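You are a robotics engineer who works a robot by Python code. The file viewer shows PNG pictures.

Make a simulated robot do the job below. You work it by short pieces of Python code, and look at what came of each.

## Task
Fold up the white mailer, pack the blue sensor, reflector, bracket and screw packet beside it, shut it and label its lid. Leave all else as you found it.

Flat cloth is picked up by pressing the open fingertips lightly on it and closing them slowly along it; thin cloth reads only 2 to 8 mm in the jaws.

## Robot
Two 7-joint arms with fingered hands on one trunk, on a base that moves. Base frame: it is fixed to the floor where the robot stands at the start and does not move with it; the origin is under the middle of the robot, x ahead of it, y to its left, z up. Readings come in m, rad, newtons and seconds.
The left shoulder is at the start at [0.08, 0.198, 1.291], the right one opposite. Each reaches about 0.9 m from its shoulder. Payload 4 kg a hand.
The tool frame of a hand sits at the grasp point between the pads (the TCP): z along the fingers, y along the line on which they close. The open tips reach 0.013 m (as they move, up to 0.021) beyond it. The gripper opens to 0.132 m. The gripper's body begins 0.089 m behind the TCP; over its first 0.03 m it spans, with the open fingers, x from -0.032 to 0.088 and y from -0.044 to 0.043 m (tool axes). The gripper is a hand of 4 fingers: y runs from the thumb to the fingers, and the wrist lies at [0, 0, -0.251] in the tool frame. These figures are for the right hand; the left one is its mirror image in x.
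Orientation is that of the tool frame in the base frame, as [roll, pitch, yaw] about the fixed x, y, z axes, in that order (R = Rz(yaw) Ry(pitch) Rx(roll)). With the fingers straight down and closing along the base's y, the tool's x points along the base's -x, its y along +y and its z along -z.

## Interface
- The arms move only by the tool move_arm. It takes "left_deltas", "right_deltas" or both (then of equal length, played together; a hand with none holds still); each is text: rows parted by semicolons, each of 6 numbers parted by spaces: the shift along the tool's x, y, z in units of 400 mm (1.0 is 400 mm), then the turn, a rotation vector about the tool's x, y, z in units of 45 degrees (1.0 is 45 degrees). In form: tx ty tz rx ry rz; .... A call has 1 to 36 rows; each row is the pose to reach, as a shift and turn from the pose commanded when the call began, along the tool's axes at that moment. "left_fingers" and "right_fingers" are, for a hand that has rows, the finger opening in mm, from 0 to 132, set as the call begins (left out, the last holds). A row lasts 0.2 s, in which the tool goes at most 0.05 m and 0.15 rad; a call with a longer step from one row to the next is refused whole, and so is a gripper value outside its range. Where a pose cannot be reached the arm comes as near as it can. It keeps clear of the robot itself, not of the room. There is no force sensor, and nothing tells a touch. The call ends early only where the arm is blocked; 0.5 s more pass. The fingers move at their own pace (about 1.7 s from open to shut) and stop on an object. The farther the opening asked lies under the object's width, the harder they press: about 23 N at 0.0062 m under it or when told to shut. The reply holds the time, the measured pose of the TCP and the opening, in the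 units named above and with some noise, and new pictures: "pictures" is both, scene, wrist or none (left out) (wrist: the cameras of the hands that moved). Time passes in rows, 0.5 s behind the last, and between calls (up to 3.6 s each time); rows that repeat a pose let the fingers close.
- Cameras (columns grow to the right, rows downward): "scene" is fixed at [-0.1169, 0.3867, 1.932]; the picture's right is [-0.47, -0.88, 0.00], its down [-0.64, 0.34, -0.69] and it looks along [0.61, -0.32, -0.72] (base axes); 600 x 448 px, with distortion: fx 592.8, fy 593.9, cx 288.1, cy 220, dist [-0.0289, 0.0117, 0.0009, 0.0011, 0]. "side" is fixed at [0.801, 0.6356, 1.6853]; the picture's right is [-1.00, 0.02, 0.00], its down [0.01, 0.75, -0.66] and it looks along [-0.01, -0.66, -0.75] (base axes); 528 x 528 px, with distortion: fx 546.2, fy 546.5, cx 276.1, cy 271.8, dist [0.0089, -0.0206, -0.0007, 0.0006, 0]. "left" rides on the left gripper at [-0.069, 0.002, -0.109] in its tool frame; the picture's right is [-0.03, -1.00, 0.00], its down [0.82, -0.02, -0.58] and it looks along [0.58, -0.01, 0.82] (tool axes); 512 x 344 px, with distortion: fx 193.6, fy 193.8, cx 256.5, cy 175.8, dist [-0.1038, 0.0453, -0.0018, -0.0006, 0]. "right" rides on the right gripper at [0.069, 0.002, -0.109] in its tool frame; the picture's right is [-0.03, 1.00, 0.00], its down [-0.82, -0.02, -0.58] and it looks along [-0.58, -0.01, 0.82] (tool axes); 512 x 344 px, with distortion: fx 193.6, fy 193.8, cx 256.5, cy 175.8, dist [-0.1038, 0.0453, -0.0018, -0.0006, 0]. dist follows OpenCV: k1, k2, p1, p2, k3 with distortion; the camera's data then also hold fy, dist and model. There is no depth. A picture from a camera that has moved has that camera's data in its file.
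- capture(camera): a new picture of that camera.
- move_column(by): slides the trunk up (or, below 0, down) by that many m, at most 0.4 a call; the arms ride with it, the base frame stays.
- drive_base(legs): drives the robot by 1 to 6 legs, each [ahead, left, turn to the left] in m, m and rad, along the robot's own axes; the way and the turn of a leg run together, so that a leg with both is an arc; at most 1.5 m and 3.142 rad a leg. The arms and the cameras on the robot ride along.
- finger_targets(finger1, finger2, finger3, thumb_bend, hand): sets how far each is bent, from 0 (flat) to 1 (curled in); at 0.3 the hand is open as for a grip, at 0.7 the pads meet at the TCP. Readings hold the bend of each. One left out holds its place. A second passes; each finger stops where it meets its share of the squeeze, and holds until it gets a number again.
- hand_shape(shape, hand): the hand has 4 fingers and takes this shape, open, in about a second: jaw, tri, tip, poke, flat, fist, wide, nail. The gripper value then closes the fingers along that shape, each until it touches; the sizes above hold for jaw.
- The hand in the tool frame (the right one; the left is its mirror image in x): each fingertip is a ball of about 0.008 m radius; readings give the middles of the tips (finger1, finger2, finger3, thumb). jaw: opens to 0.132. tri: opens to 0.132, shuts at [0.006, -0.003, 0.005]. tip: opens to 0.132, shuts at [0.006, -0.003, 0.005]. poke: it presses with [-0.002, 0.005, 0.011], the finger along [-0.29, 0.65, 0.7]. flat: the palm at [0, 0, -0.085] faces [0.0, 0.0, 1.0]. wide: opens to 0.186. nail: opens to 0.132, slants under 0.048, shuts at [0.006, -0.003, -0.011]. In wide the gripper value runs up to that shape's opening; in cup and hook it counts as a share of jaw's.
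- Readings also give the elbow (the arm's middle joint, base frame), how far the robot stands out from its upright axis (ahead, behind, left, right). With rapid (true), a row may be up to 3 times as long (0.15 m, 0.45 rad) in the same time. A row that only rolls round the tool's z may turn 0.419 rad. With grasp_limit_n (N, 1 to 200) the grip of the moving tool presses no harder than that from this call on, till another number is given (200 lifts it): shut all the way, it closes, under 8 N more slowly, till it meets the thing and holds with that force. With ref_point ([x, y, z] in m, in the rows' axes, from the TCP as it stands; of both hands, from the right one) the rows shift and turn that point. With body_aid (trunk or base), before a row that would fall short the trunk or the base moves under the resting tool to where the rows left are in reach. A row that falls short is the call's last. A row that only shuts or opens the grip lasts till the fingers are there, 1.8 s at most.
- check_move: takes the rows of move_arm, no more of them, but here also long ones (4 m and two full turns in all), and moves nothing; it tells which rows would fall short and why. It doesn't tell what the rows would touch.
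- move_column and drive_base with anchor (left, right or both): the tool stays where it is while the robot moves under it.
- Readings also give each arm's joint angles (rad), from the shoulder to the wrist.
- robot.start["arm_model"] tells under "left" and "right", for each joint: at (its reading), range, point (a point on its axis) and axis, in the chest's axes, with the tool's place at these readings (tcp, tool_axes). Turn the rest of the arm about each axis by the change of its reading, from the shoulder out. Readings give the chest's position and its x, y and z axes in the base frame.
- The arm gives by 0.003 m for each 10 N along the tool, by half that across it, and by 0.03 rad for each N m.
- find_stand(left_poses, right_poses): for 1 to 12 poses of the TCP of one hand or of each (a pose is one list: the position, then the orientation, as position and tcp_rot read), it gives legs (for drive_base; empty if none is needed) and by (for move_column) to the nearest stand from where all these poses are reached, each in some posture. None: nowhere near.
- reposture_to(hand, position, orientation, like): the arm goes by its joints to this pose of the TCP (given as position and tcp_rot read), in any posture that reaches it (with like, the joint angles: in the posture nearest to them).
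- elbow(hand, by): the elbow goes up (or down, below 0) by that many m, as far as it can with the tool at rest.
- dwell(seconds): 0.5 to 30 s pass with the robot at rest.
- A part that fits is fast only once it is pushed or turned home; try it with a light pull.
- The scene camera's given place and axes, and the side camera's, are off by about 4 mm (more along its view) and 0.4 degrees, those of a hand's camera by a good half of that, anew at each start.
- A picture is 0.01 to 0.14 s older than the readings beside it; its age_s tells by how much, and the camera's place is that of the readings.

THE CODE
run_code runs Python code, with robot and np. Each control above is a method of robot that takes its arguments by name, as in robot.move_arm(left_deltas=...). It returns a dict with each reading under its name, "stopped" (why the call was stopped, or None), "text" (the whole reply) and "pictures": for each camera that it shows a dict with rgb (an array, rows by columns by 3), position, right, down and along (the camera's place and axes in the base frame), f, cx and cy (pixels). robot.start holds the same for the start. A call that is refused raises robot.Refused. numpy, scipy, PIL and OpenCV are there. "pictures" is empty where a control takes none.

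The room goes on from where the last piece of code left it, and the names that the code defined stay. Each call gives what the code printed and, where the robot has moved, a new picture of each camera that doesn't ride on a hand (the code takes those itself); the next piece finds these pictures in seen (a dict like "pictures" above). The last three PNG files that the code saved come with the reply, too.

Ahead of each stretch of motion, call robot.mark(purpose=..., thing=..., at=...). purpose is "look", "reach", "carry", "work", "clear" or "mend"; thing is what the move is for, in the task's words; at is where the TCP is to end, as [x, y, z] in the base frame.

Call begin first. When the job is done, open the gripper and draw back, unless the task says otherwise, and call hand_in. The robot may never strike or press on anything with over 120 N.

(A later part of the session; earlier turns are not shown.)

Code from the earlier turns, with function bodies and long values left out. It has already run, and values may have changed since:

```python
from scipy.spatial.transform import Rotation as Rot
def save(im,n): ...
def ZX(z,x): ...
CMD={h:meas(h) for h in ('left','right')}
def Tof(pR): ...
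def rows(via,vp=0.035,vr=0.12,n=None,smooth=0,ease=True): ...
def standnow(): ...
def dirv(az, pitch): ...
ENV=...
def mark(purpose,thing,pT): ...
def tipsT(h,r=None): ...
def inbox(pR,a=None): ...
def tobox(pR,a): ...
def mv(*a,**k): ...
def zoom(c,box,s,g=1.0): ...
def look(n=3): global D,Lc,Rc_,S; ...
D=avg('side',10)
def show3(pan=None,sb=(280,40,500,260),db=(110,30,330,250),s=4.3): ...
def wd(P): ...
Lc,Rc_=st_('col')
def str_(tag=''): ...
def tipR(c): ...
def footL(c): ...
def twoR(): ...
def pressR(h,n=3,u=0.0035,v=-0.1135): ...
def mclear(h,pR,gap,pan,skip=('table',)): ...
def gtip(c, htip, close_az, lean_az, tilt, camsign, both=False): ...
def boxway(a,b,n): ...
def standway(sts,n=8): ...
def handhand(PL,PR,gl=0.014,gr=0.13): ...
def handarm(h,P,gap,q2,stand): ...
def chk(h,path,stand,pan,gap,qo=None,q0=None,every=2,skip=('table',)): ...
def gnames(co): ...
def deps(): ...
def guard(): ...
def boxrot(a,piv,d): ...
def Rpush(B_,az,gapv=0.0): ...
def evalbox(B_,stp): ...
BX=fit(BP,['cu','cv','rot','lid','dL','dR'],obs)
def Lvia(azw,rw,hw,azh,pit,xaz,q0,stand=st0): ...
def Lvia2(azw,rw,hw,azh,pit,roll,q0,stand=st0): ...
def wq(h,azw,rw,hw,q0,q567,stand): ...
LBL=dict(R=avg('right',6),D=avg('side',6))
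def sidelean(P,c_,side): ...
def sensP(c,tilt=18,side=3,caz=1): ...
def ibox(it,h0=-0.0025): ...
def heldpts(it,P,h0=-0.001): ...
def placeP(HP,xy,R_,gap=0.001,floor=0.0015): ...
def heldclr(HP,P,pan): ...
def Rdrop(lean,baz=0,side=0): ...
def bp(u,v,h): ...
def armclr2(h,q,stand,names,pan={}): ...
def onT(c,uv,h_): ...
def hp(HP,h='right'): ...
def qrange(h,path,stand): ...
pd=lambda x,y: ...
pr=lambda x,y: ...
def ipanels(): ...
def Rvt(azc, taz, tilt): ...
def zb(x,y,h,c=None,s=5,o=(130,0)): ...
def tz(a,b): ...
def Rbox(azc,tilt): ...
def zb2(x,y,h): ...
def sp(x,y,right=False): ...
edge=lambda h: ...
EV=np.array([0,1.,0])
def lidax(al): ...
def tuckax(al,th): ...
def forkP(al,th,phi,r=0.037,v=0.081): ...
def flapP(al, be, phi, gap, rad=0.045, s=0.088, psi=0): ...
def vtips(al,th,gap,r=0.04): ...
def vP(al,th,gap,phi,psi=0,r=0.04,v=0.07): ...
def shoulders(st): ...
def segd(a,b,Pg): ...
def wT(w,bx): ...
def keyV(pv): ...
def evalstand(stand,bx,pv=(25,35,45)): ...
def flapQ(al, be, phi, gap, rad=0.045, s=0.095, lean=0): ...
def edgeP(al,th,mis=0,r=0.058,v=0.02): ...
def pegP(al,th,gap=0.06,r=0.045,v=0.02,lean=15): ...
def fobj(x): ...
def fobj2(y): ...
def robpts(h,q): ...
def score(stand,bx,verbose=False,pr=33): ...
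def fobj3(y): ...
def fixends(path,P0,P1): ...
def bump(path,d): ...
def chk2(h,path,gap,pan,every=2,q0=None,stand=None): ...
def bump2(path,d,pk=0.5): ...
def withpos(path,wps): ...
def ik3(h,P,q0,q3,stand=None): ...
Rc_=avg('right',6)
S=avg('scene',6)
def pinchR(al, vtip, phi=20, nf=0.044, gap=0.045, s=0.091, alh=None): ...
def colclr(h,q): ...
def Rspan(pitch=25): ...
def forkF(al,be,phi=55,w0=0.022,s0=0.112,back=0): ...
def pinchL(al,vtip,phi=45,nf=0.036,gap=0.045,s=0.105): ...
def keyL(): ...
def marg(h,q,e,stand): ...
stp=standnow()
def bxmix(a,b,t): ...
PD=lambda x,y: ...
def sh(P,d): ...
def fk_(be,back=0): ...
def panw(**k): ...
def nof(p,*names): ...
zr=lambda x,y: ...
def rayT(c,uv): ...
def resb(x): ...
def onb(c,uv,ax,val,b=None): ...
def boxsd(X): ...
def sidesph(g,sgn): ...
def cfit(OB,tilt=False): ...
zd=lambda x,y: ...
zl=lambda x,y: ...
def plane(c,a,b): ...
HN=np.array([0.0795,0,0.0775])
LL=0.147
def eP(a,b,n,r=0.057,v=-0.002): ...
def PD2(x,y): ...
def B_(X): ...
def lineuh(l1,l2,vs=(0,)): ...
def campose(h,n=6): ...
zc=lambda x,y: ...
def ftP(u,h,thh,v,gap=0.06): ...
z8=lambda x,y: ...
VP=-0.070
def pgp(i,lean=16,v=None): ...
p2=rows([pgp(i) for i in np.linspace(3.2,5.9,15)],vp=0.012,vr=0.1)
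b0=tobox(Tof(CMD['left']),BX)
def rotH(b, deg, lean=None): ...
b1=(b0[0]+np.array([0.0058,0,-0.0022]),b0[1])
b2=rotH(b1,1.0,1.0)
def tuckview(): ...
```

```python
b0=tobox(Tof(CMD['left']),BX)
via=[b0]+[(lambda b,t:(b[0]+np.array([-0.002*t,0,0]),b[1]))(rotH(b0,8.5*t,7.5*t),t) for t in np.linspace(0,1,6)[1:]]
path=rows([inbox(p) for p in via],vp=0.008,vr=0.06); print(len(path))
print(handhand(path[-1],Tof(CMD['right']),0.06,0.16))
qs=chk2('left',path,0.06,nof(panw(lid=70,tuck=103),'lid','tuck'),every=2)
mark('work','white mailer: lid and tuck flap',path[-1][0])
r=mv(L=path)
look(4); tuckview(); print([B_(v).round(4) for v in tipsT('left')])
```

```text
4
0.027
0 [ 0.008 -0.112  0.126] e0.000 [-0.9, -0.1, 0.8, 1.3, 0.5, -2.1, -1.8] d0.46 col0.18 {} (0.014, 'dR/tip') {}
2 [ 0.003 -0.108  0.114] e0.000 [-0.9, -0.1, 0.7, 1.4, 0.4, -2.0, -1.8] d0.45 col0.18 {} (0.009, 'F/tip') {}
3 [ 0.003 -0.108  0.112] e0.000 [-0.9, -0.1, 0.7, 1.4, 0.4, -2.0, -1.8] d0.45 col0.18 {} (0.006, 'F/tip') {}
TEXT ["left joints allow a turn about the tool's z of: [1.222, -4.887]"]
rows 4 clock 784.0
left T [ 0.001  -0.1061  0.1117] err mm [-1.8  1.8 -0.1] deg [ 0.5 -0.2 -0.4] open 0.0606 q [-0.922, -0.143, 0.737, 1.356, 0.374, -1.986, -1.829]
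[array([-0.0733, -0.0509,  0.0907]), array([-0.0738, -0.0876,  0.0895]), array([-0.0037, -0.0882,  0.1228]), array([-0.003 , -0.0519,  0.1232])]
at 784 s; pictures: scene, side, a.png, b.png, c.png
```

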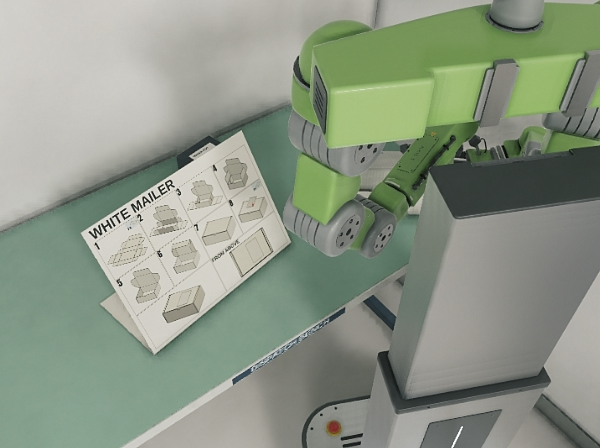

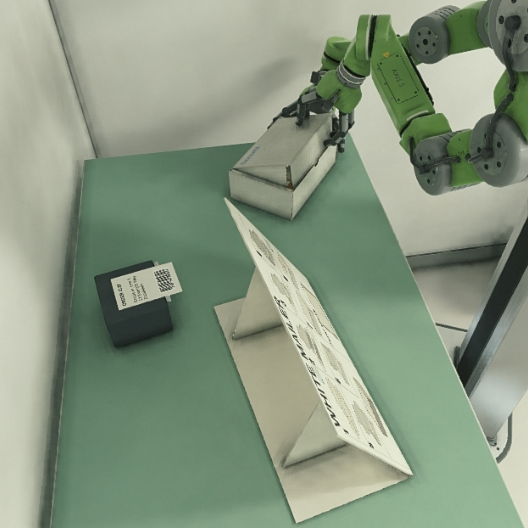

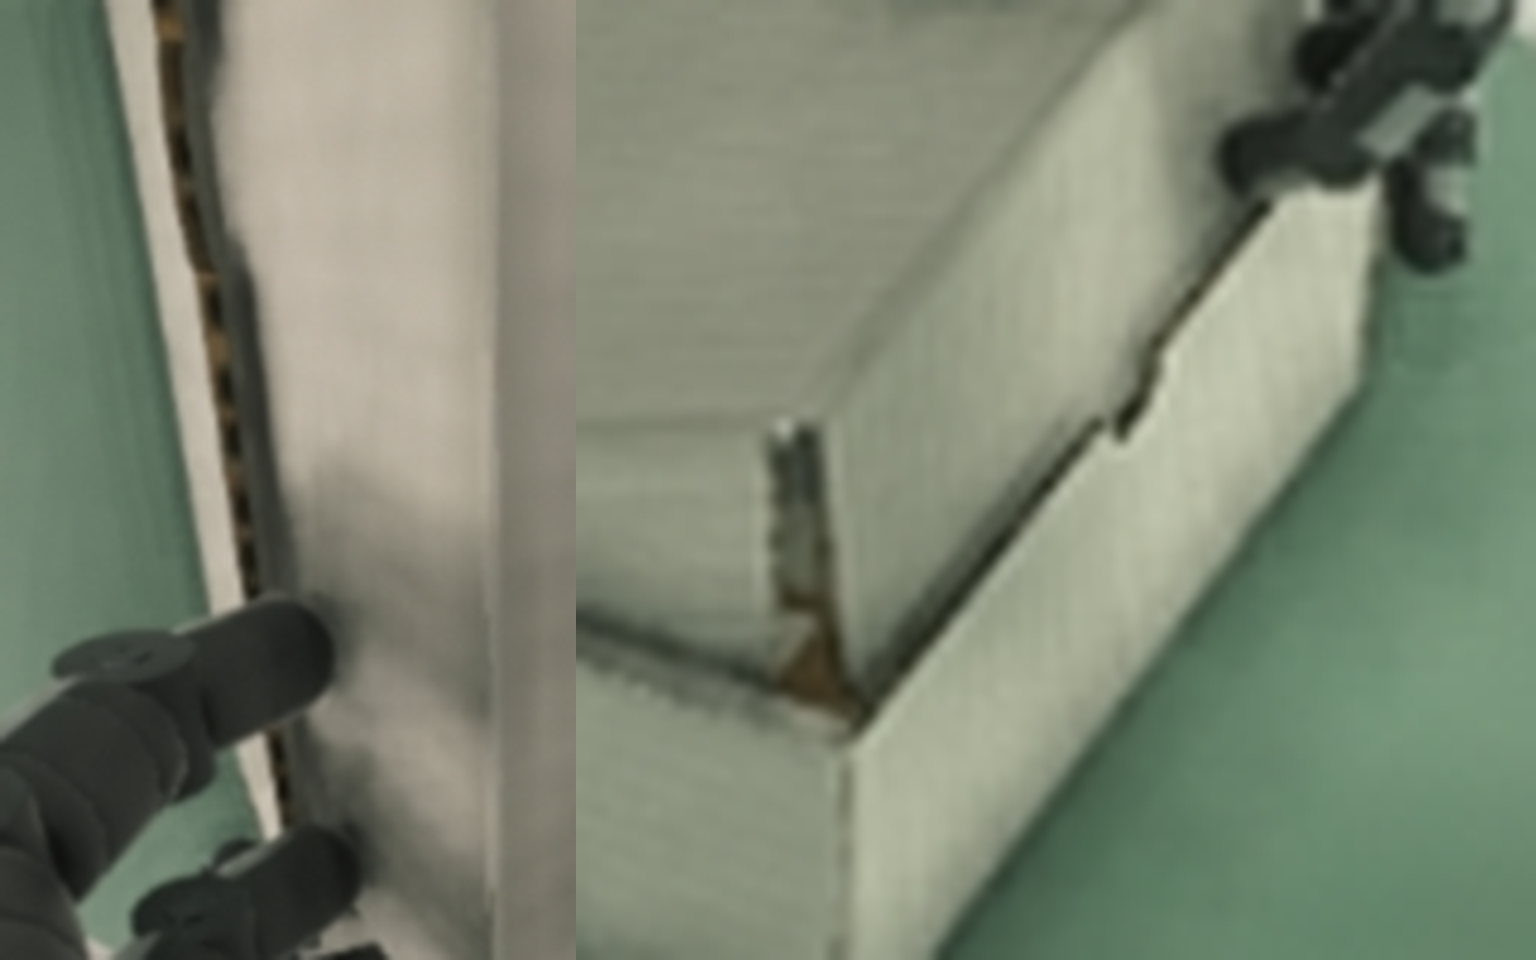

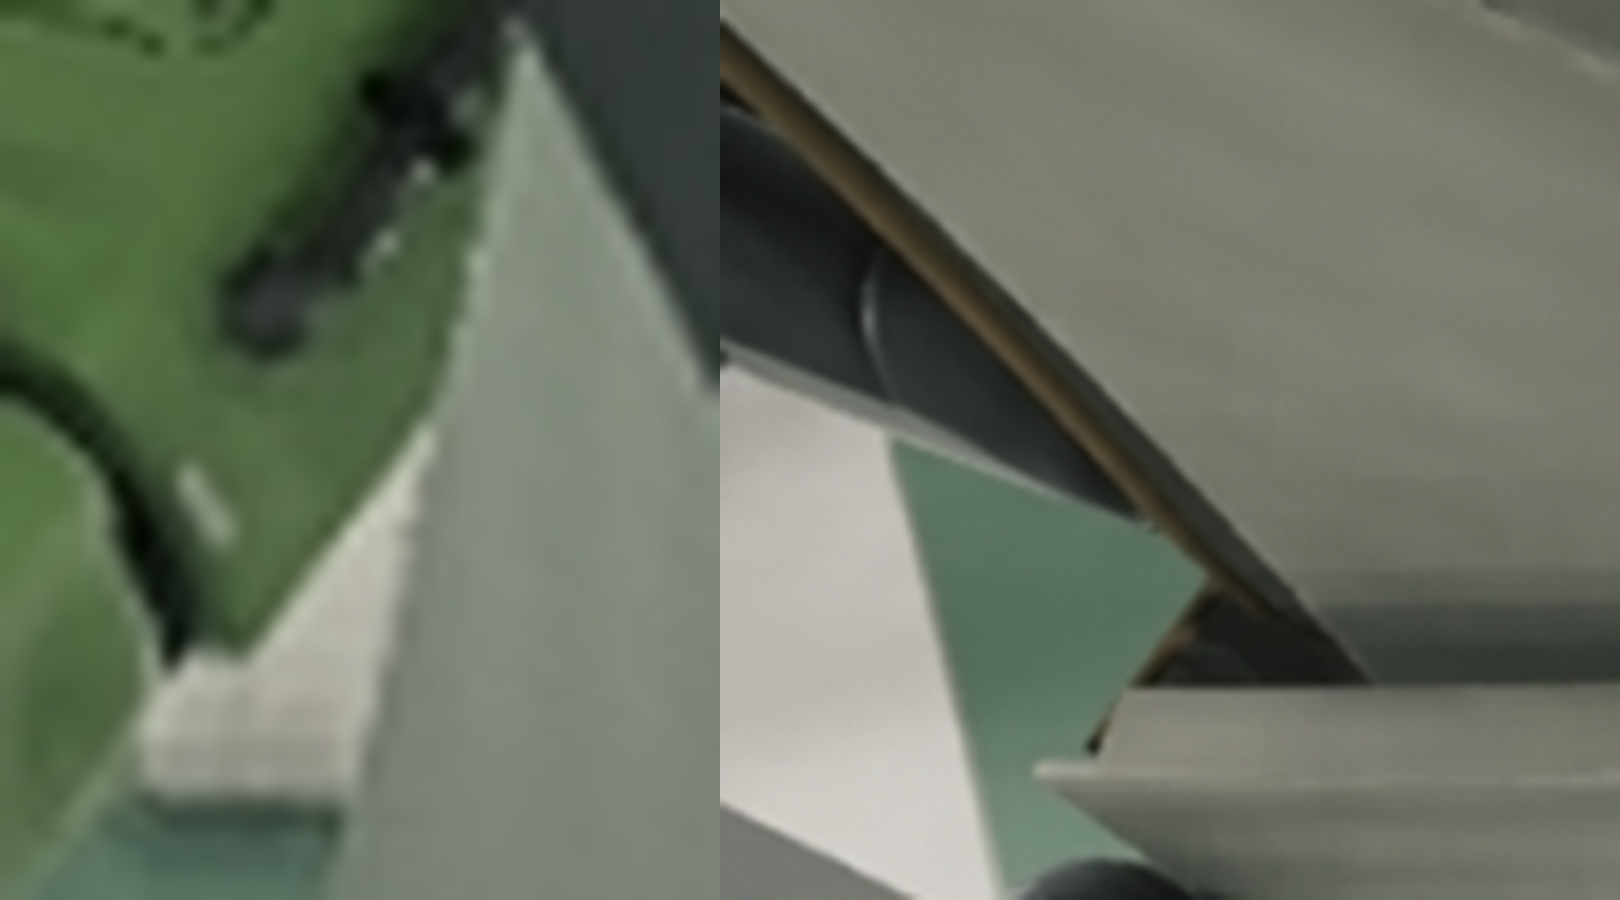

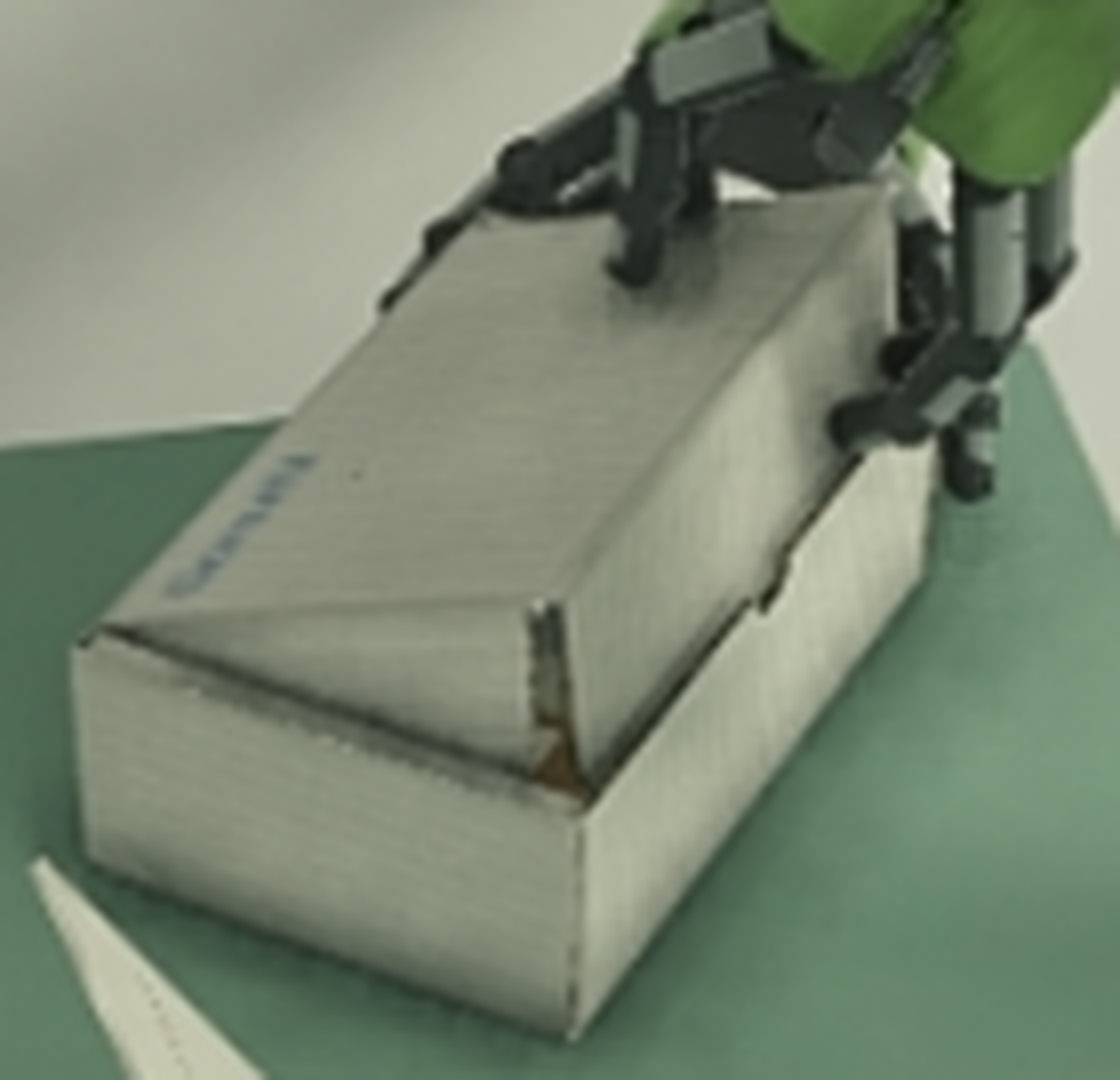

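```python
b0=tobox(Tof(CMD['left']),BX)
y0=b0[1][:,1]*np.sign(b0[1][0,1]); rt0=b0[0]+y0*0.038+b0[1][:,2]*0.005; d0=rt0-HN; RAD=np.hypot(d0[0],d0[2]); psi0=np.degrees(np.arctan2(d0[2],-d0[0])); lean0=np.degrees(np.arcsin(y0[2]))
print(rt0,RAD,psi0,lean0)
def rtP(psi,lean,rad=None,v=None):
    rad=rad or RAD; rt=HN+np.array([-rad*np.cos(np.radians(psi)),VP if v is None else v,rad*np.sin(np.radians(psi))]); R_=ZX(dirv(0,90-lean),-EV); y=R_[:,1]*np.sign(R_[0,1])
    return rt-y*0.038-R_[:,2]*0.005,R_
K_=[(psi0-1.5,18),(psi0-3.5,11),(21,5),(15,1),(9.5,0)]
via=[b0]+[rtP(*k) for k in K_]
path=rows([inbox(p) for p in via],vp=0.009,vr=0.09,smooth=1); print(len(path))
pns=[]
for p in path:
    b=tobox(p,BX); y=b[1][:,1]*np.sign(b[1][0,1]); rt=b[0]+y*0.038+b[1][:,2]*0.005-HN; al=90-np.degrees(np.arctan2(rt[2],-rt[0]))+5.7
    cr=HN+LL*lidax(al)[0]; th=180-np.degrees(np.arcsin((cr[0]+0.0745)/0.073))-al
    pns.append(nof(panw(lid=al+2,tuck=th),'lid')); print(round(al,1),round(th,1),(b[0]-y*0.038+b[1][:,2]*0.005).round(4),handhand(p,Tof(CMD['right']),0.06,0.16))
qs=chk2('left',path,0.06,pns,every=1)
```

```text
[-0.0015 -0.07    0.123 ] 0.09292989029317272 29.32184385064475 24.500000000000004
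8
66.9 98.2 [-0.0722 -0.07    0.0935] 0.028
67.9 98.0 [-0.075  -0.07    0.0975] 0.032
69.2 97.7 [-0.0775 -0.07    0.1013] 0.036
71.5 97.0 [-0.0802 -0.07    0.1037] 0.038
75.4 95.3 [-0.0833 -0.07    0.1036] 0.039
81.5 91.7 [-0.0865 -0.07    0.0989] 0.035
84.7 89.3 [-0.0876 -0.07    0.0949] 0.032
86.2 88.0 [-0.0882 -0.07    0.0928] 0.031
0 [ 0.002 -0.107  0.113] e0.000 [-0.9, -0.1, 0.7, 1.3, 0.4, -2.0, -1.8] d0.45 col0.18 {} (-0.005, 'tuck/tip') {}
1 [ 0.001 -0.107  0.114] e0.000 [-0.9, -0.1, 0.8, 1.3, 0.5, -2.1, -1.8] d0.46 col0.18 {} (-0.001, 'tuck/tip') {}
2 [ 0.    -0.106  0.115] e0.000 [-0.9, -0.0, 0.8, 1.2, 0.6, -2.2, -1.7] d0.47 col0.19 {} (0.003, 'tuck/tip') {}
3 [-0.001 -0.105  0.115] e0.000 [-0.8, 0.0, 0.8, 1.1, 0.7, -2.3, -1.7] d0.48 col0.19 {} (0.006, 'tuck/tip') {}
4 [-0.003 -0.103  0.112] e0.000 [-0.8, 0.1, 0.8, 1.0, 0.8, -2.3, -1.7] d0.49 col0.19 {} (0.009, 'tuck/tip') {}
5 [-0.005 -0.101  0.105] e0.000 [-0.8, 0.1, 0.8, 1.0, 0.9, -2.4, -1.7] d0.51 col0.19 {} (0.011, 'tuck/tip') {}
6 [-0.006 -0.101  0.1  ] e0.000 [-0.8, 0.1, 0.8, 1.0, 0.9, -2.3, -1.7] d0.51 col0.19 {} (0.009, 'F/tip') {}
7 [-0.007 -0.1    0.098] e0.000 [-0.8, 0.1, 0.8, 1.0, 0.9, -2.3, -1.7] d0.51 col0.19 {} (0.008, 'F/tip') {}
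at 784 s; pictures: none, as the robot has not moved
```

```python
mark('work','white mailer: lid',path[-1][0])
r=mv(L=path)
look(4); show3(None,db=(170,30,390,250)); save(zoom(D,(220,90,360,225),8),'c.png'); print([B_(v).round(4) for v in tipsT('left')])
```

```text
TEXT ["left joints allow a turn about the tool's z of: [1.396, -4.887]"]
rows 8 clock 786.1
left T [-0.0093 -0.0993  0.0978] err mm [-2.8  1.  -0. ] deg [-0.1 -0.2  0.2] open 0.0597 q [-0.791, 0.07, 0.817, 0.958, 0.859, -2.332, -1.681]
[array([-0.0911, -0.0529,  0.0929]), array([-0.0901, -0.0886,  0.0926]), array([-0.0146, -0.0884,  0.0922]), array([-0.0141, -0.0526,  0.0929])]
at 786 s; pictures: scene, side, a.png, b.png, c.png
```

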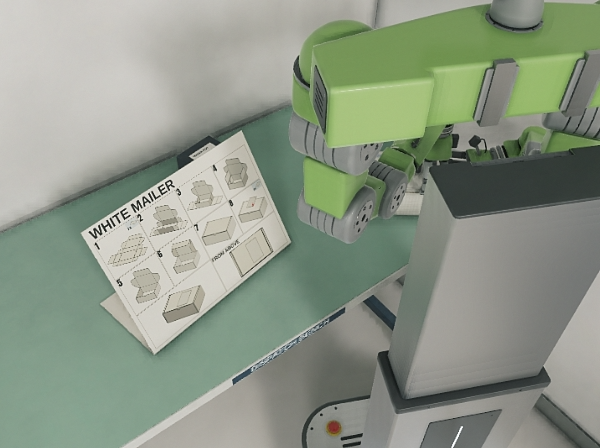

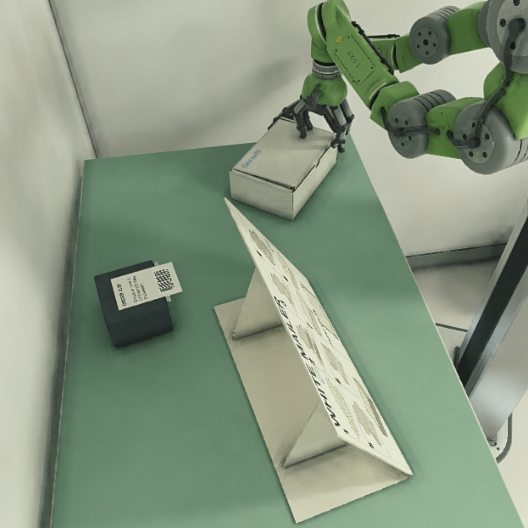

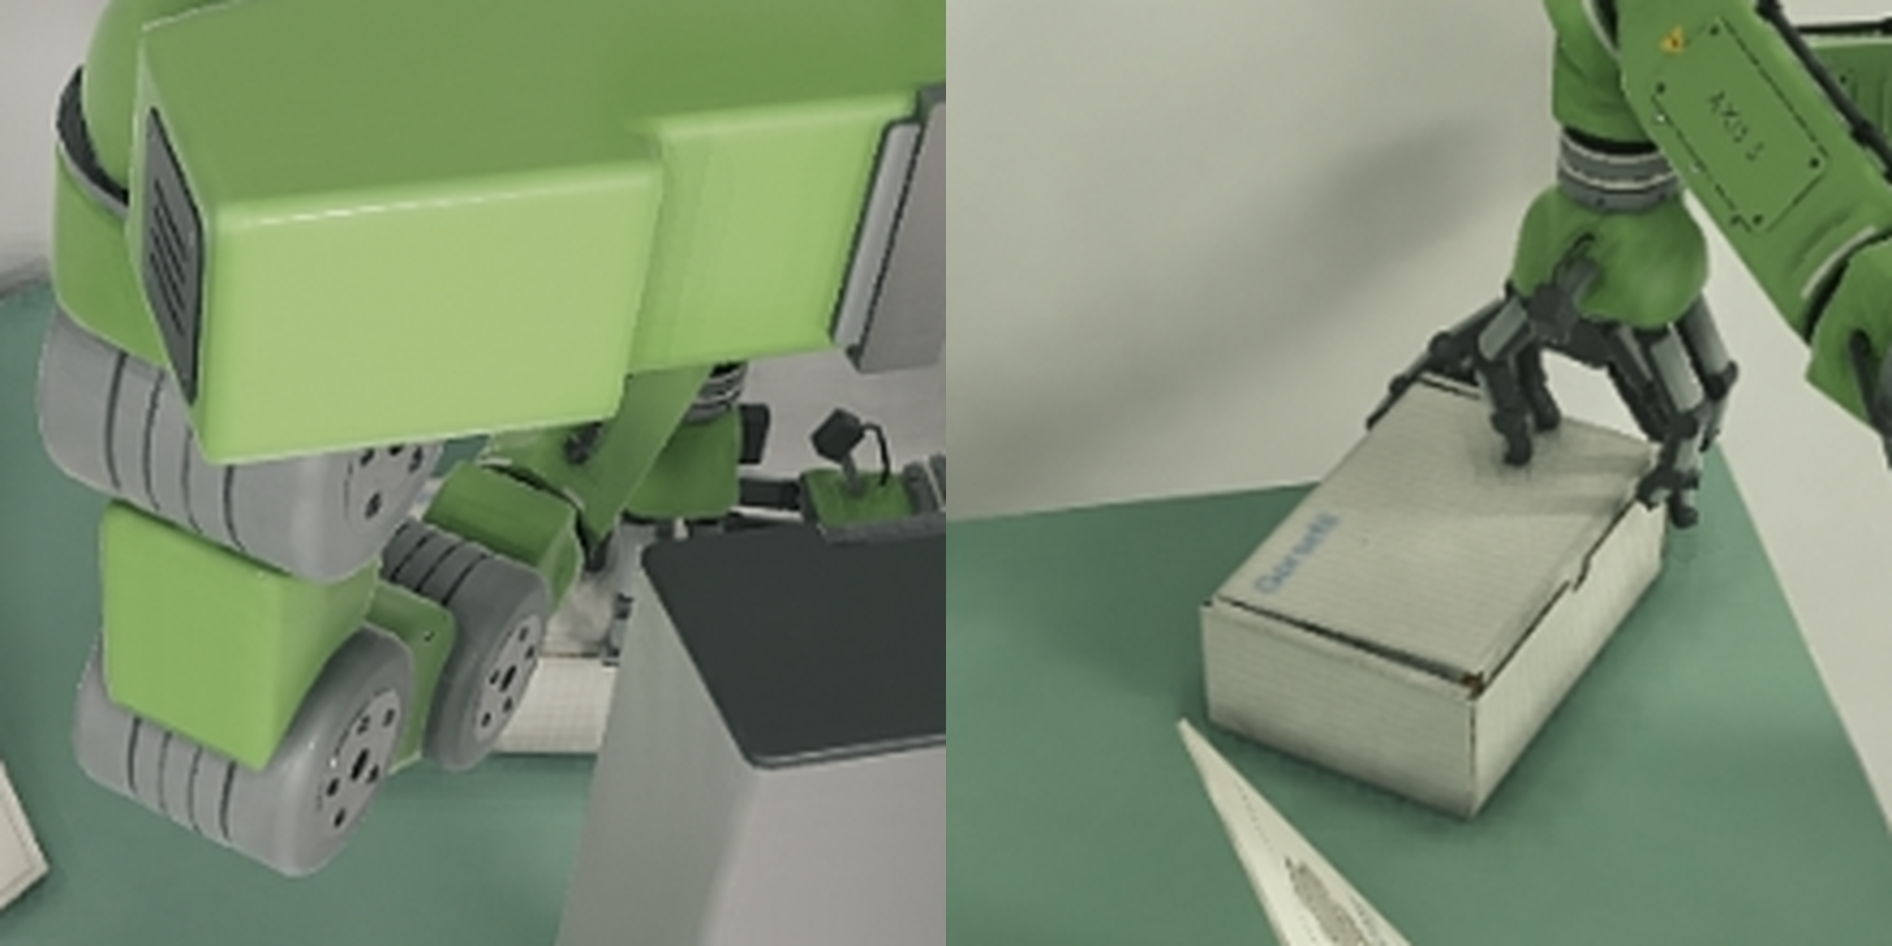

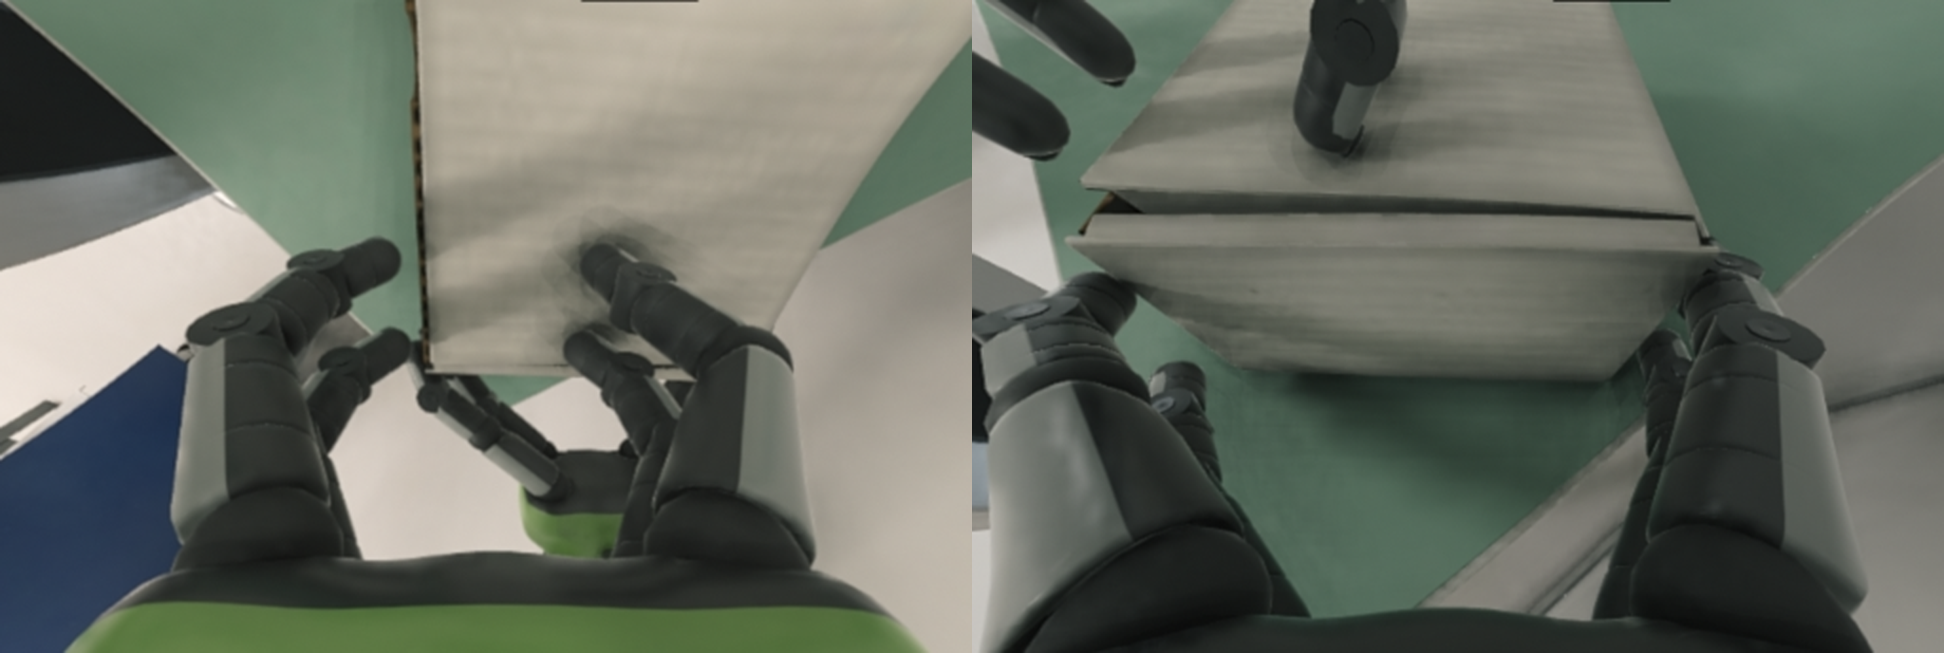

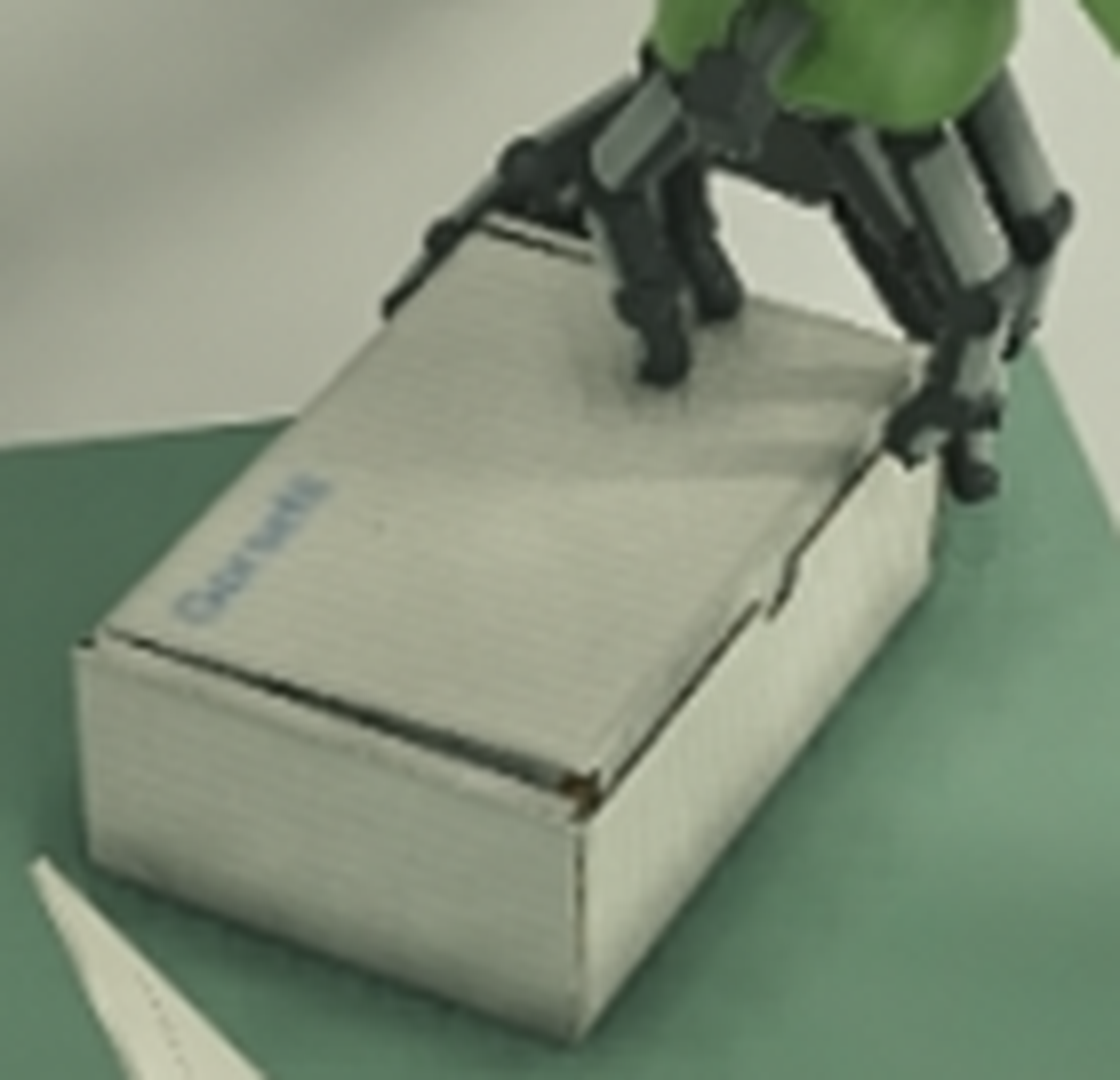

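```python
P0=Tof(CMD['left']); P1=(P0[0]+np.array([0,0,-0.007]),P0[1])
r=mv(L=rows([P0,P1],n=3))
look(4); show3(None,db=(170,30,390,250)); save(zoom(D,(220,90,360,225),8),'c.png'); print([B_(v).round(4) for v in tipsT('left')])
```

```text
TEXT ["left joints allow a turn about the tool's z of: [1.396, -4.887]"]
rows 3 clock 787.2
left T [-0.0095 -0.0983  0.0895] err mm [-3.   2.1 -1.3] deg [-0.  -0.1  0.2] open 0.0596 q [-0.794, 0.073, 0.796, 0.958, 0.841, -2.304, -1.696]
[array([-0.092 , -0.0522,  0.0847]), array([-0.091 , -0.0879,  0.0844]), array([-0.0178, -0.0884,  0.0847]), array([-0.015 , -0.052 ,  0.0845])]
at 787 s; pictures: scene, side, a.png, b.png, c.png
```

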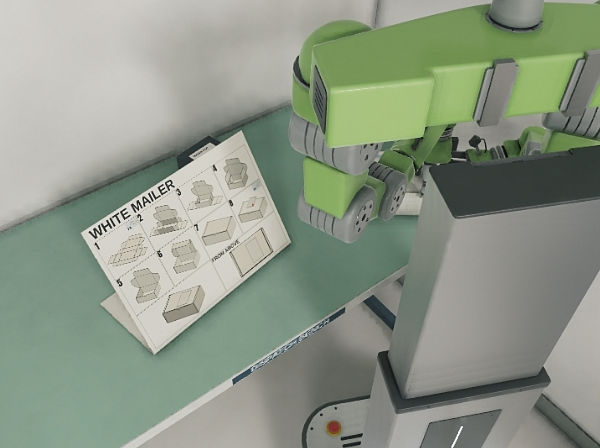

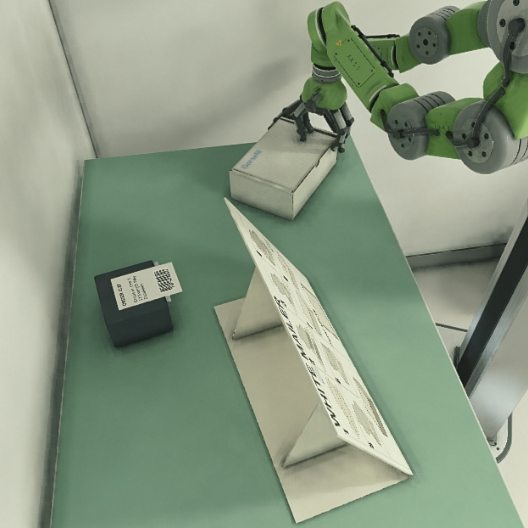

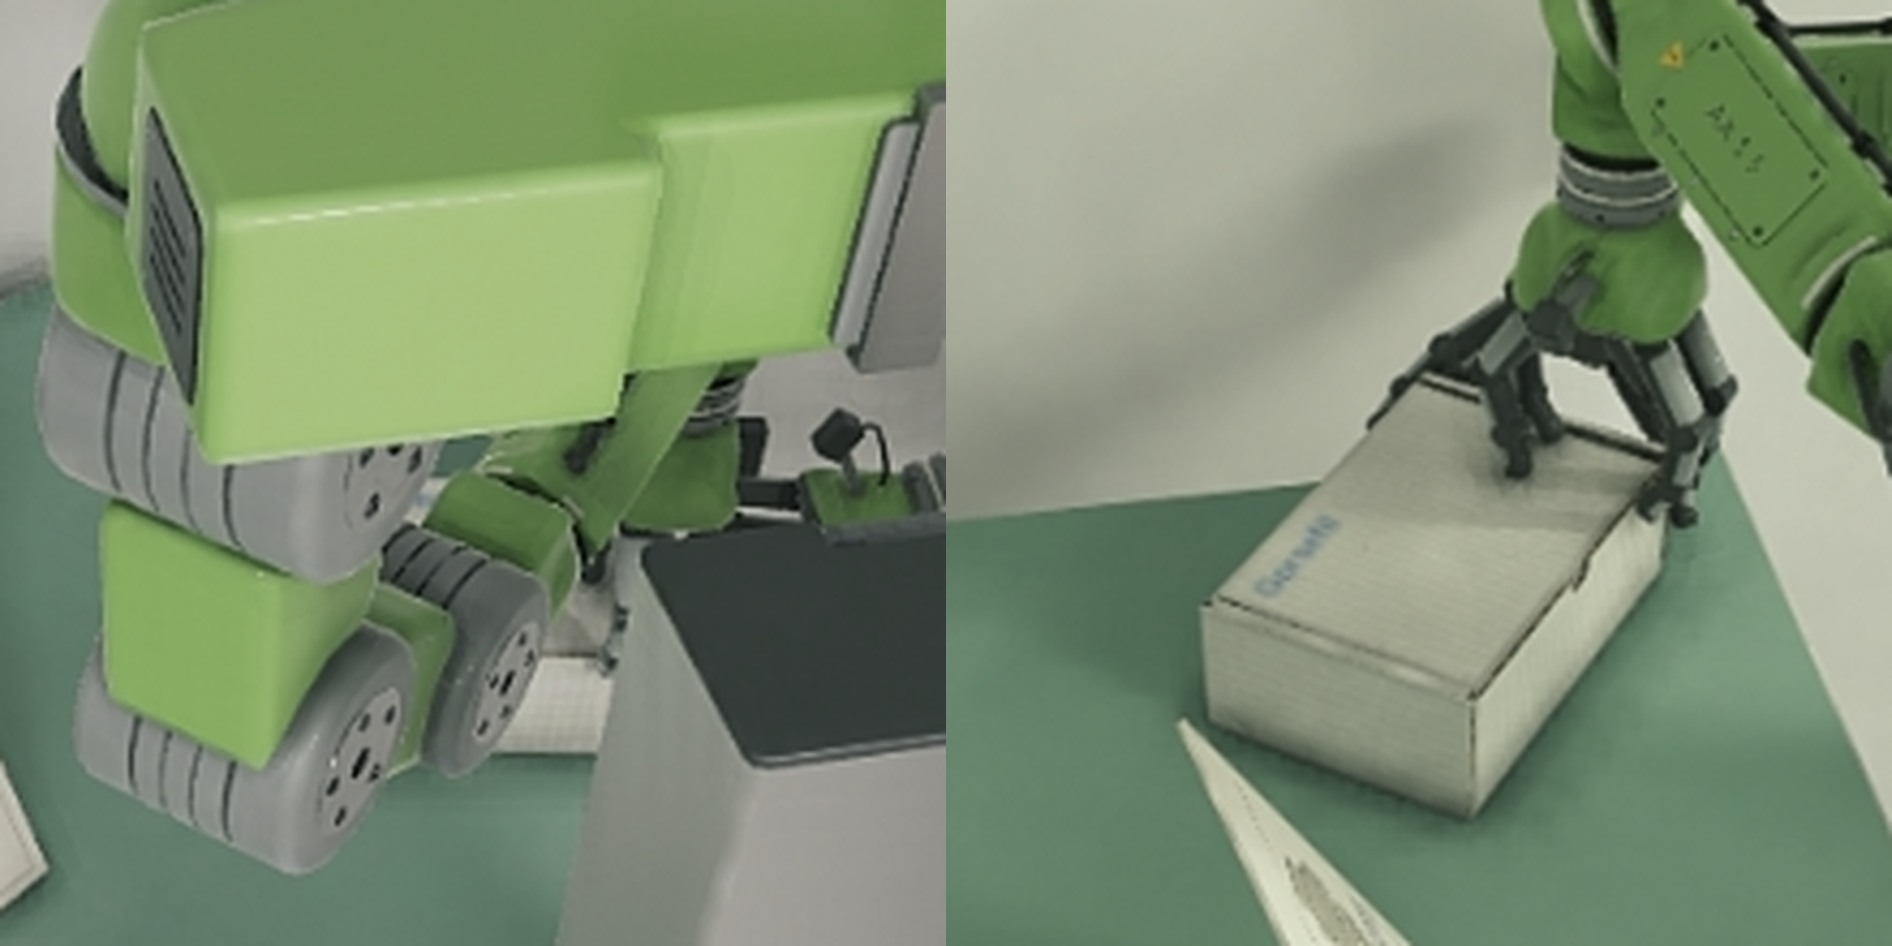

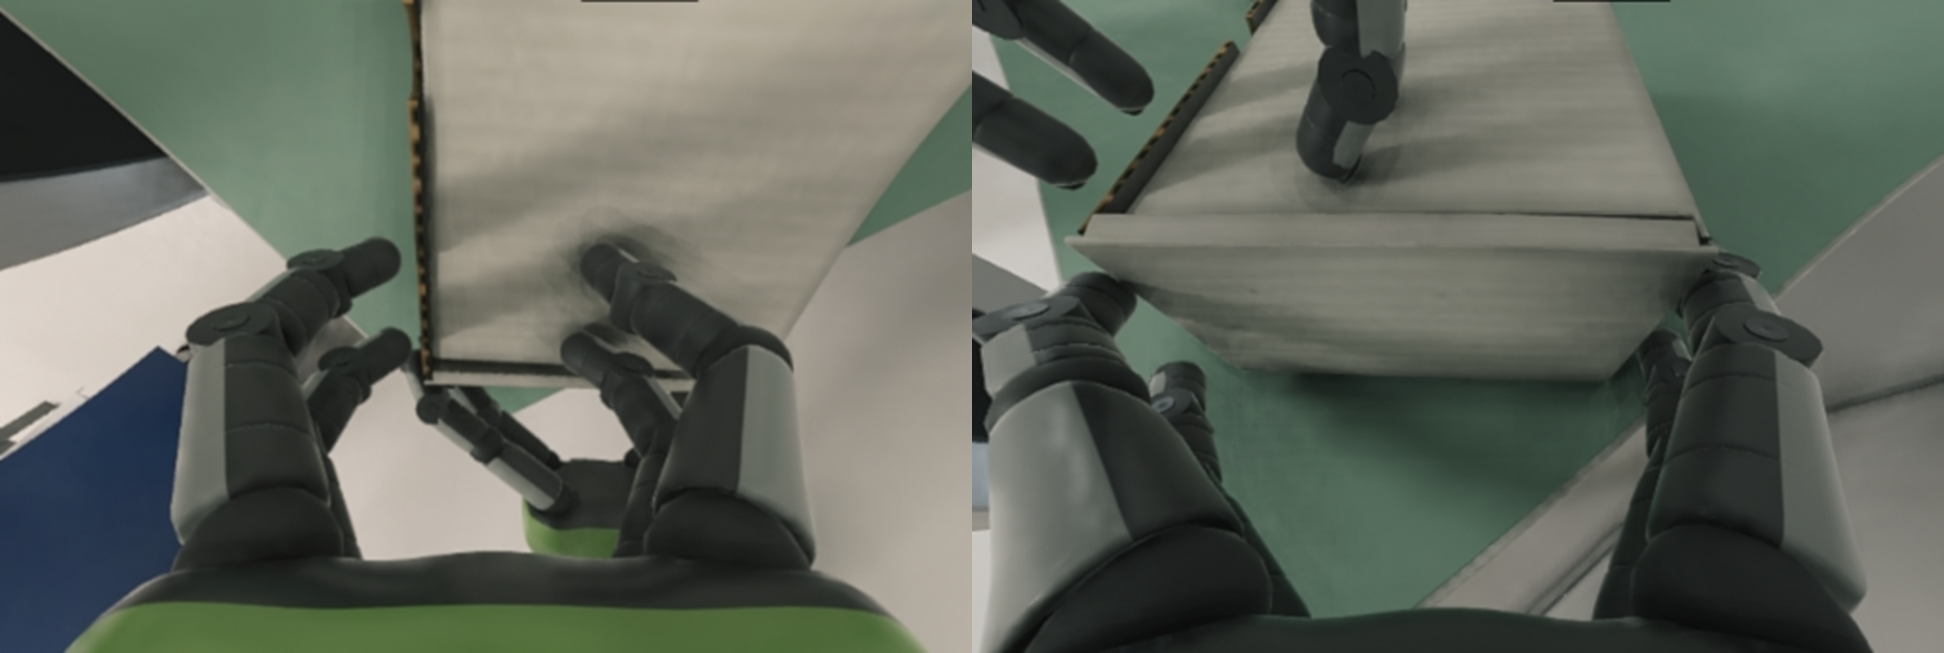

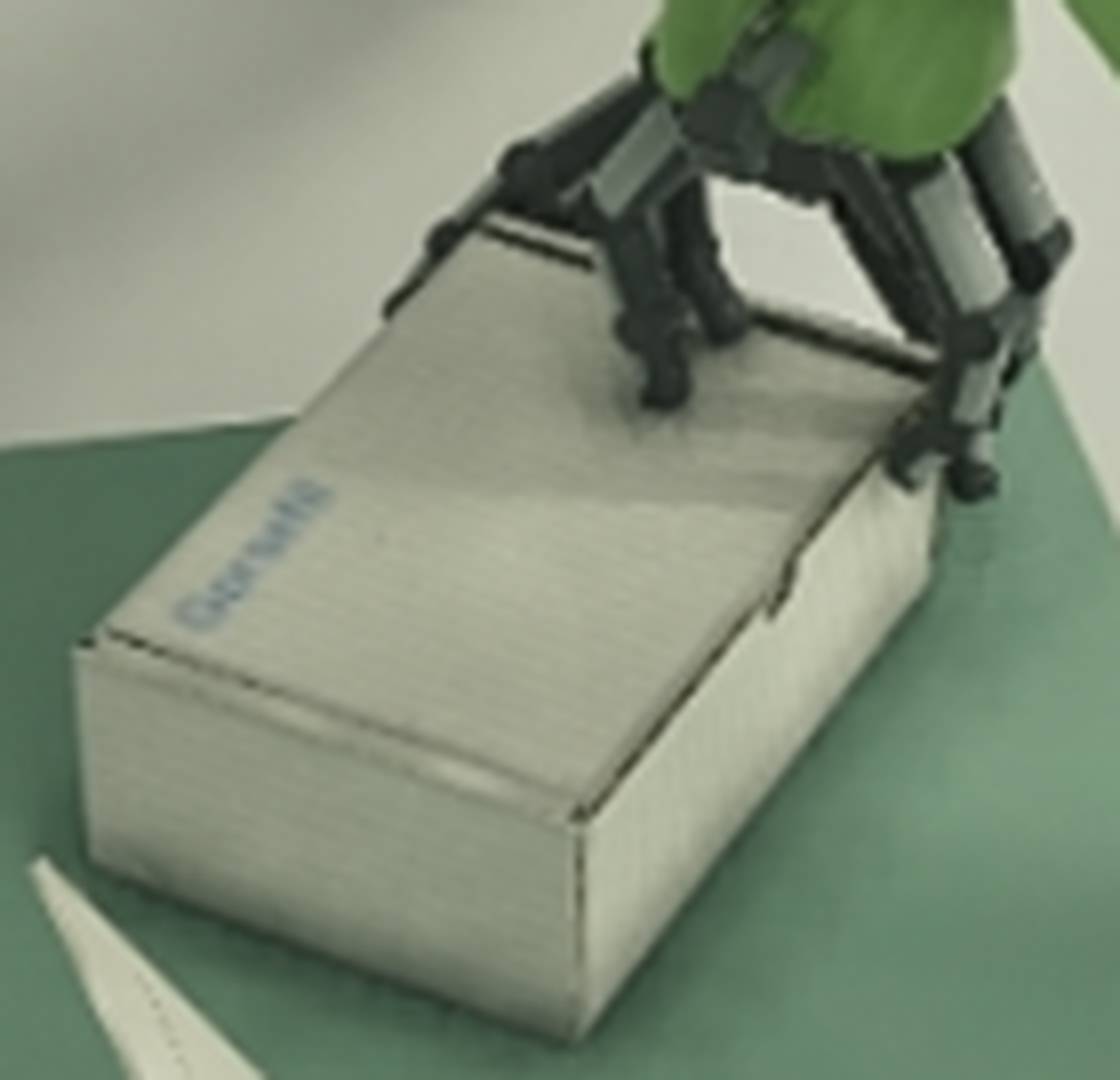

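```python
for k,v in ENV.items(): print(k,np.round(v,3).tolist())
print({k:type(v) for k,v in LBL.items()})
save(np.hstack([zoom(D,(85,245,200,360),8),zoom(S,(160,120,275,235),8)]),'a.png')
c=LBL['R']; save(zoom(c,(0,0,512,344),3),'b.png')
save(zoom(S,(200,150,300,290),10),'c.png')
print(stp, standnow() if 'standnow' in globals() else None)
```

```text
table [[-0.122, -0.229, -0.002], [0.551, -0.255, -0.002], [0.6, 1.0, -0.002], [-0.074, 1.0, -0.002]]
tfront [[-0.122, -0.229, -0.002], [-0.074, 1.0, -0.002], [-0.074, 1.0, -0.04], [-0.122, -0.229, -0.04]]
board [[0.04, 0.654, 0.003], [0.107, 0.236, 0.005], [0.257, 0.263, 0.263], [0.189, 0.68, 0.261]]
wall [[-1.0, -0.412, -1.0], [0.62, -0.475, -1.0], [0.62, -0.475, 1.0], [-1.0, -0.412, 1.0]]
bwall [[0.57, -0.475, -1.0], [0.62, 1.0, -1.0], [0.62, 1.0, 1.0], [0.57, -0.475, 1.0]]
disp [[0.396, 0.193, 0.072], [0.501, 0.211, 0.072], [0.48, 0.322, 0.072], [0.374, 0.302, 0.072]]
disp0 [[0.396, 0.193, 0.0], [0.501, 0.211, 0.0], [0.501, 0.211, 0.072], [0.396, 0.193, 0.072]]
disp1 [[0.501, 0.211, 0.0], [0.48, 0.322, 0.0], [0.48, 0.322, 0.072], [0.501, 0.211, 0.072]]
disp2 [[0.48, 0.322, 0.0], [0.374, 0.302, 0.0], [0.374, 0.302, 0.072], [0.48, 0.322, 0.072]]
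disp3 [[0.374, 0.302, 0.0], [0.396, 0.193, 0.0], [0.396, 0.193, 0.072], [0.374, 0.302, 0.072]]
label [[0.471, 0.224, 0.074], [0.358, 0.204, 0.074], [0.346, 0.277, 0.074], [0.457, 0.301, 0.074]]
{'R': <class 'dict'>, 'D': <class 'dict'>}
(np.float64(-0.30471686984945084), np.float64(0.2130089735798743), np.float64(-27.832442659132845), np.float64(1.3977)) (np.float64(-0.30500577936695766), np.float64(0.2125545164414179), np.float64(-27.832442659132845), np.float64(1.3997))
at 787 s; pictures: a.png, b.png, c.png
```

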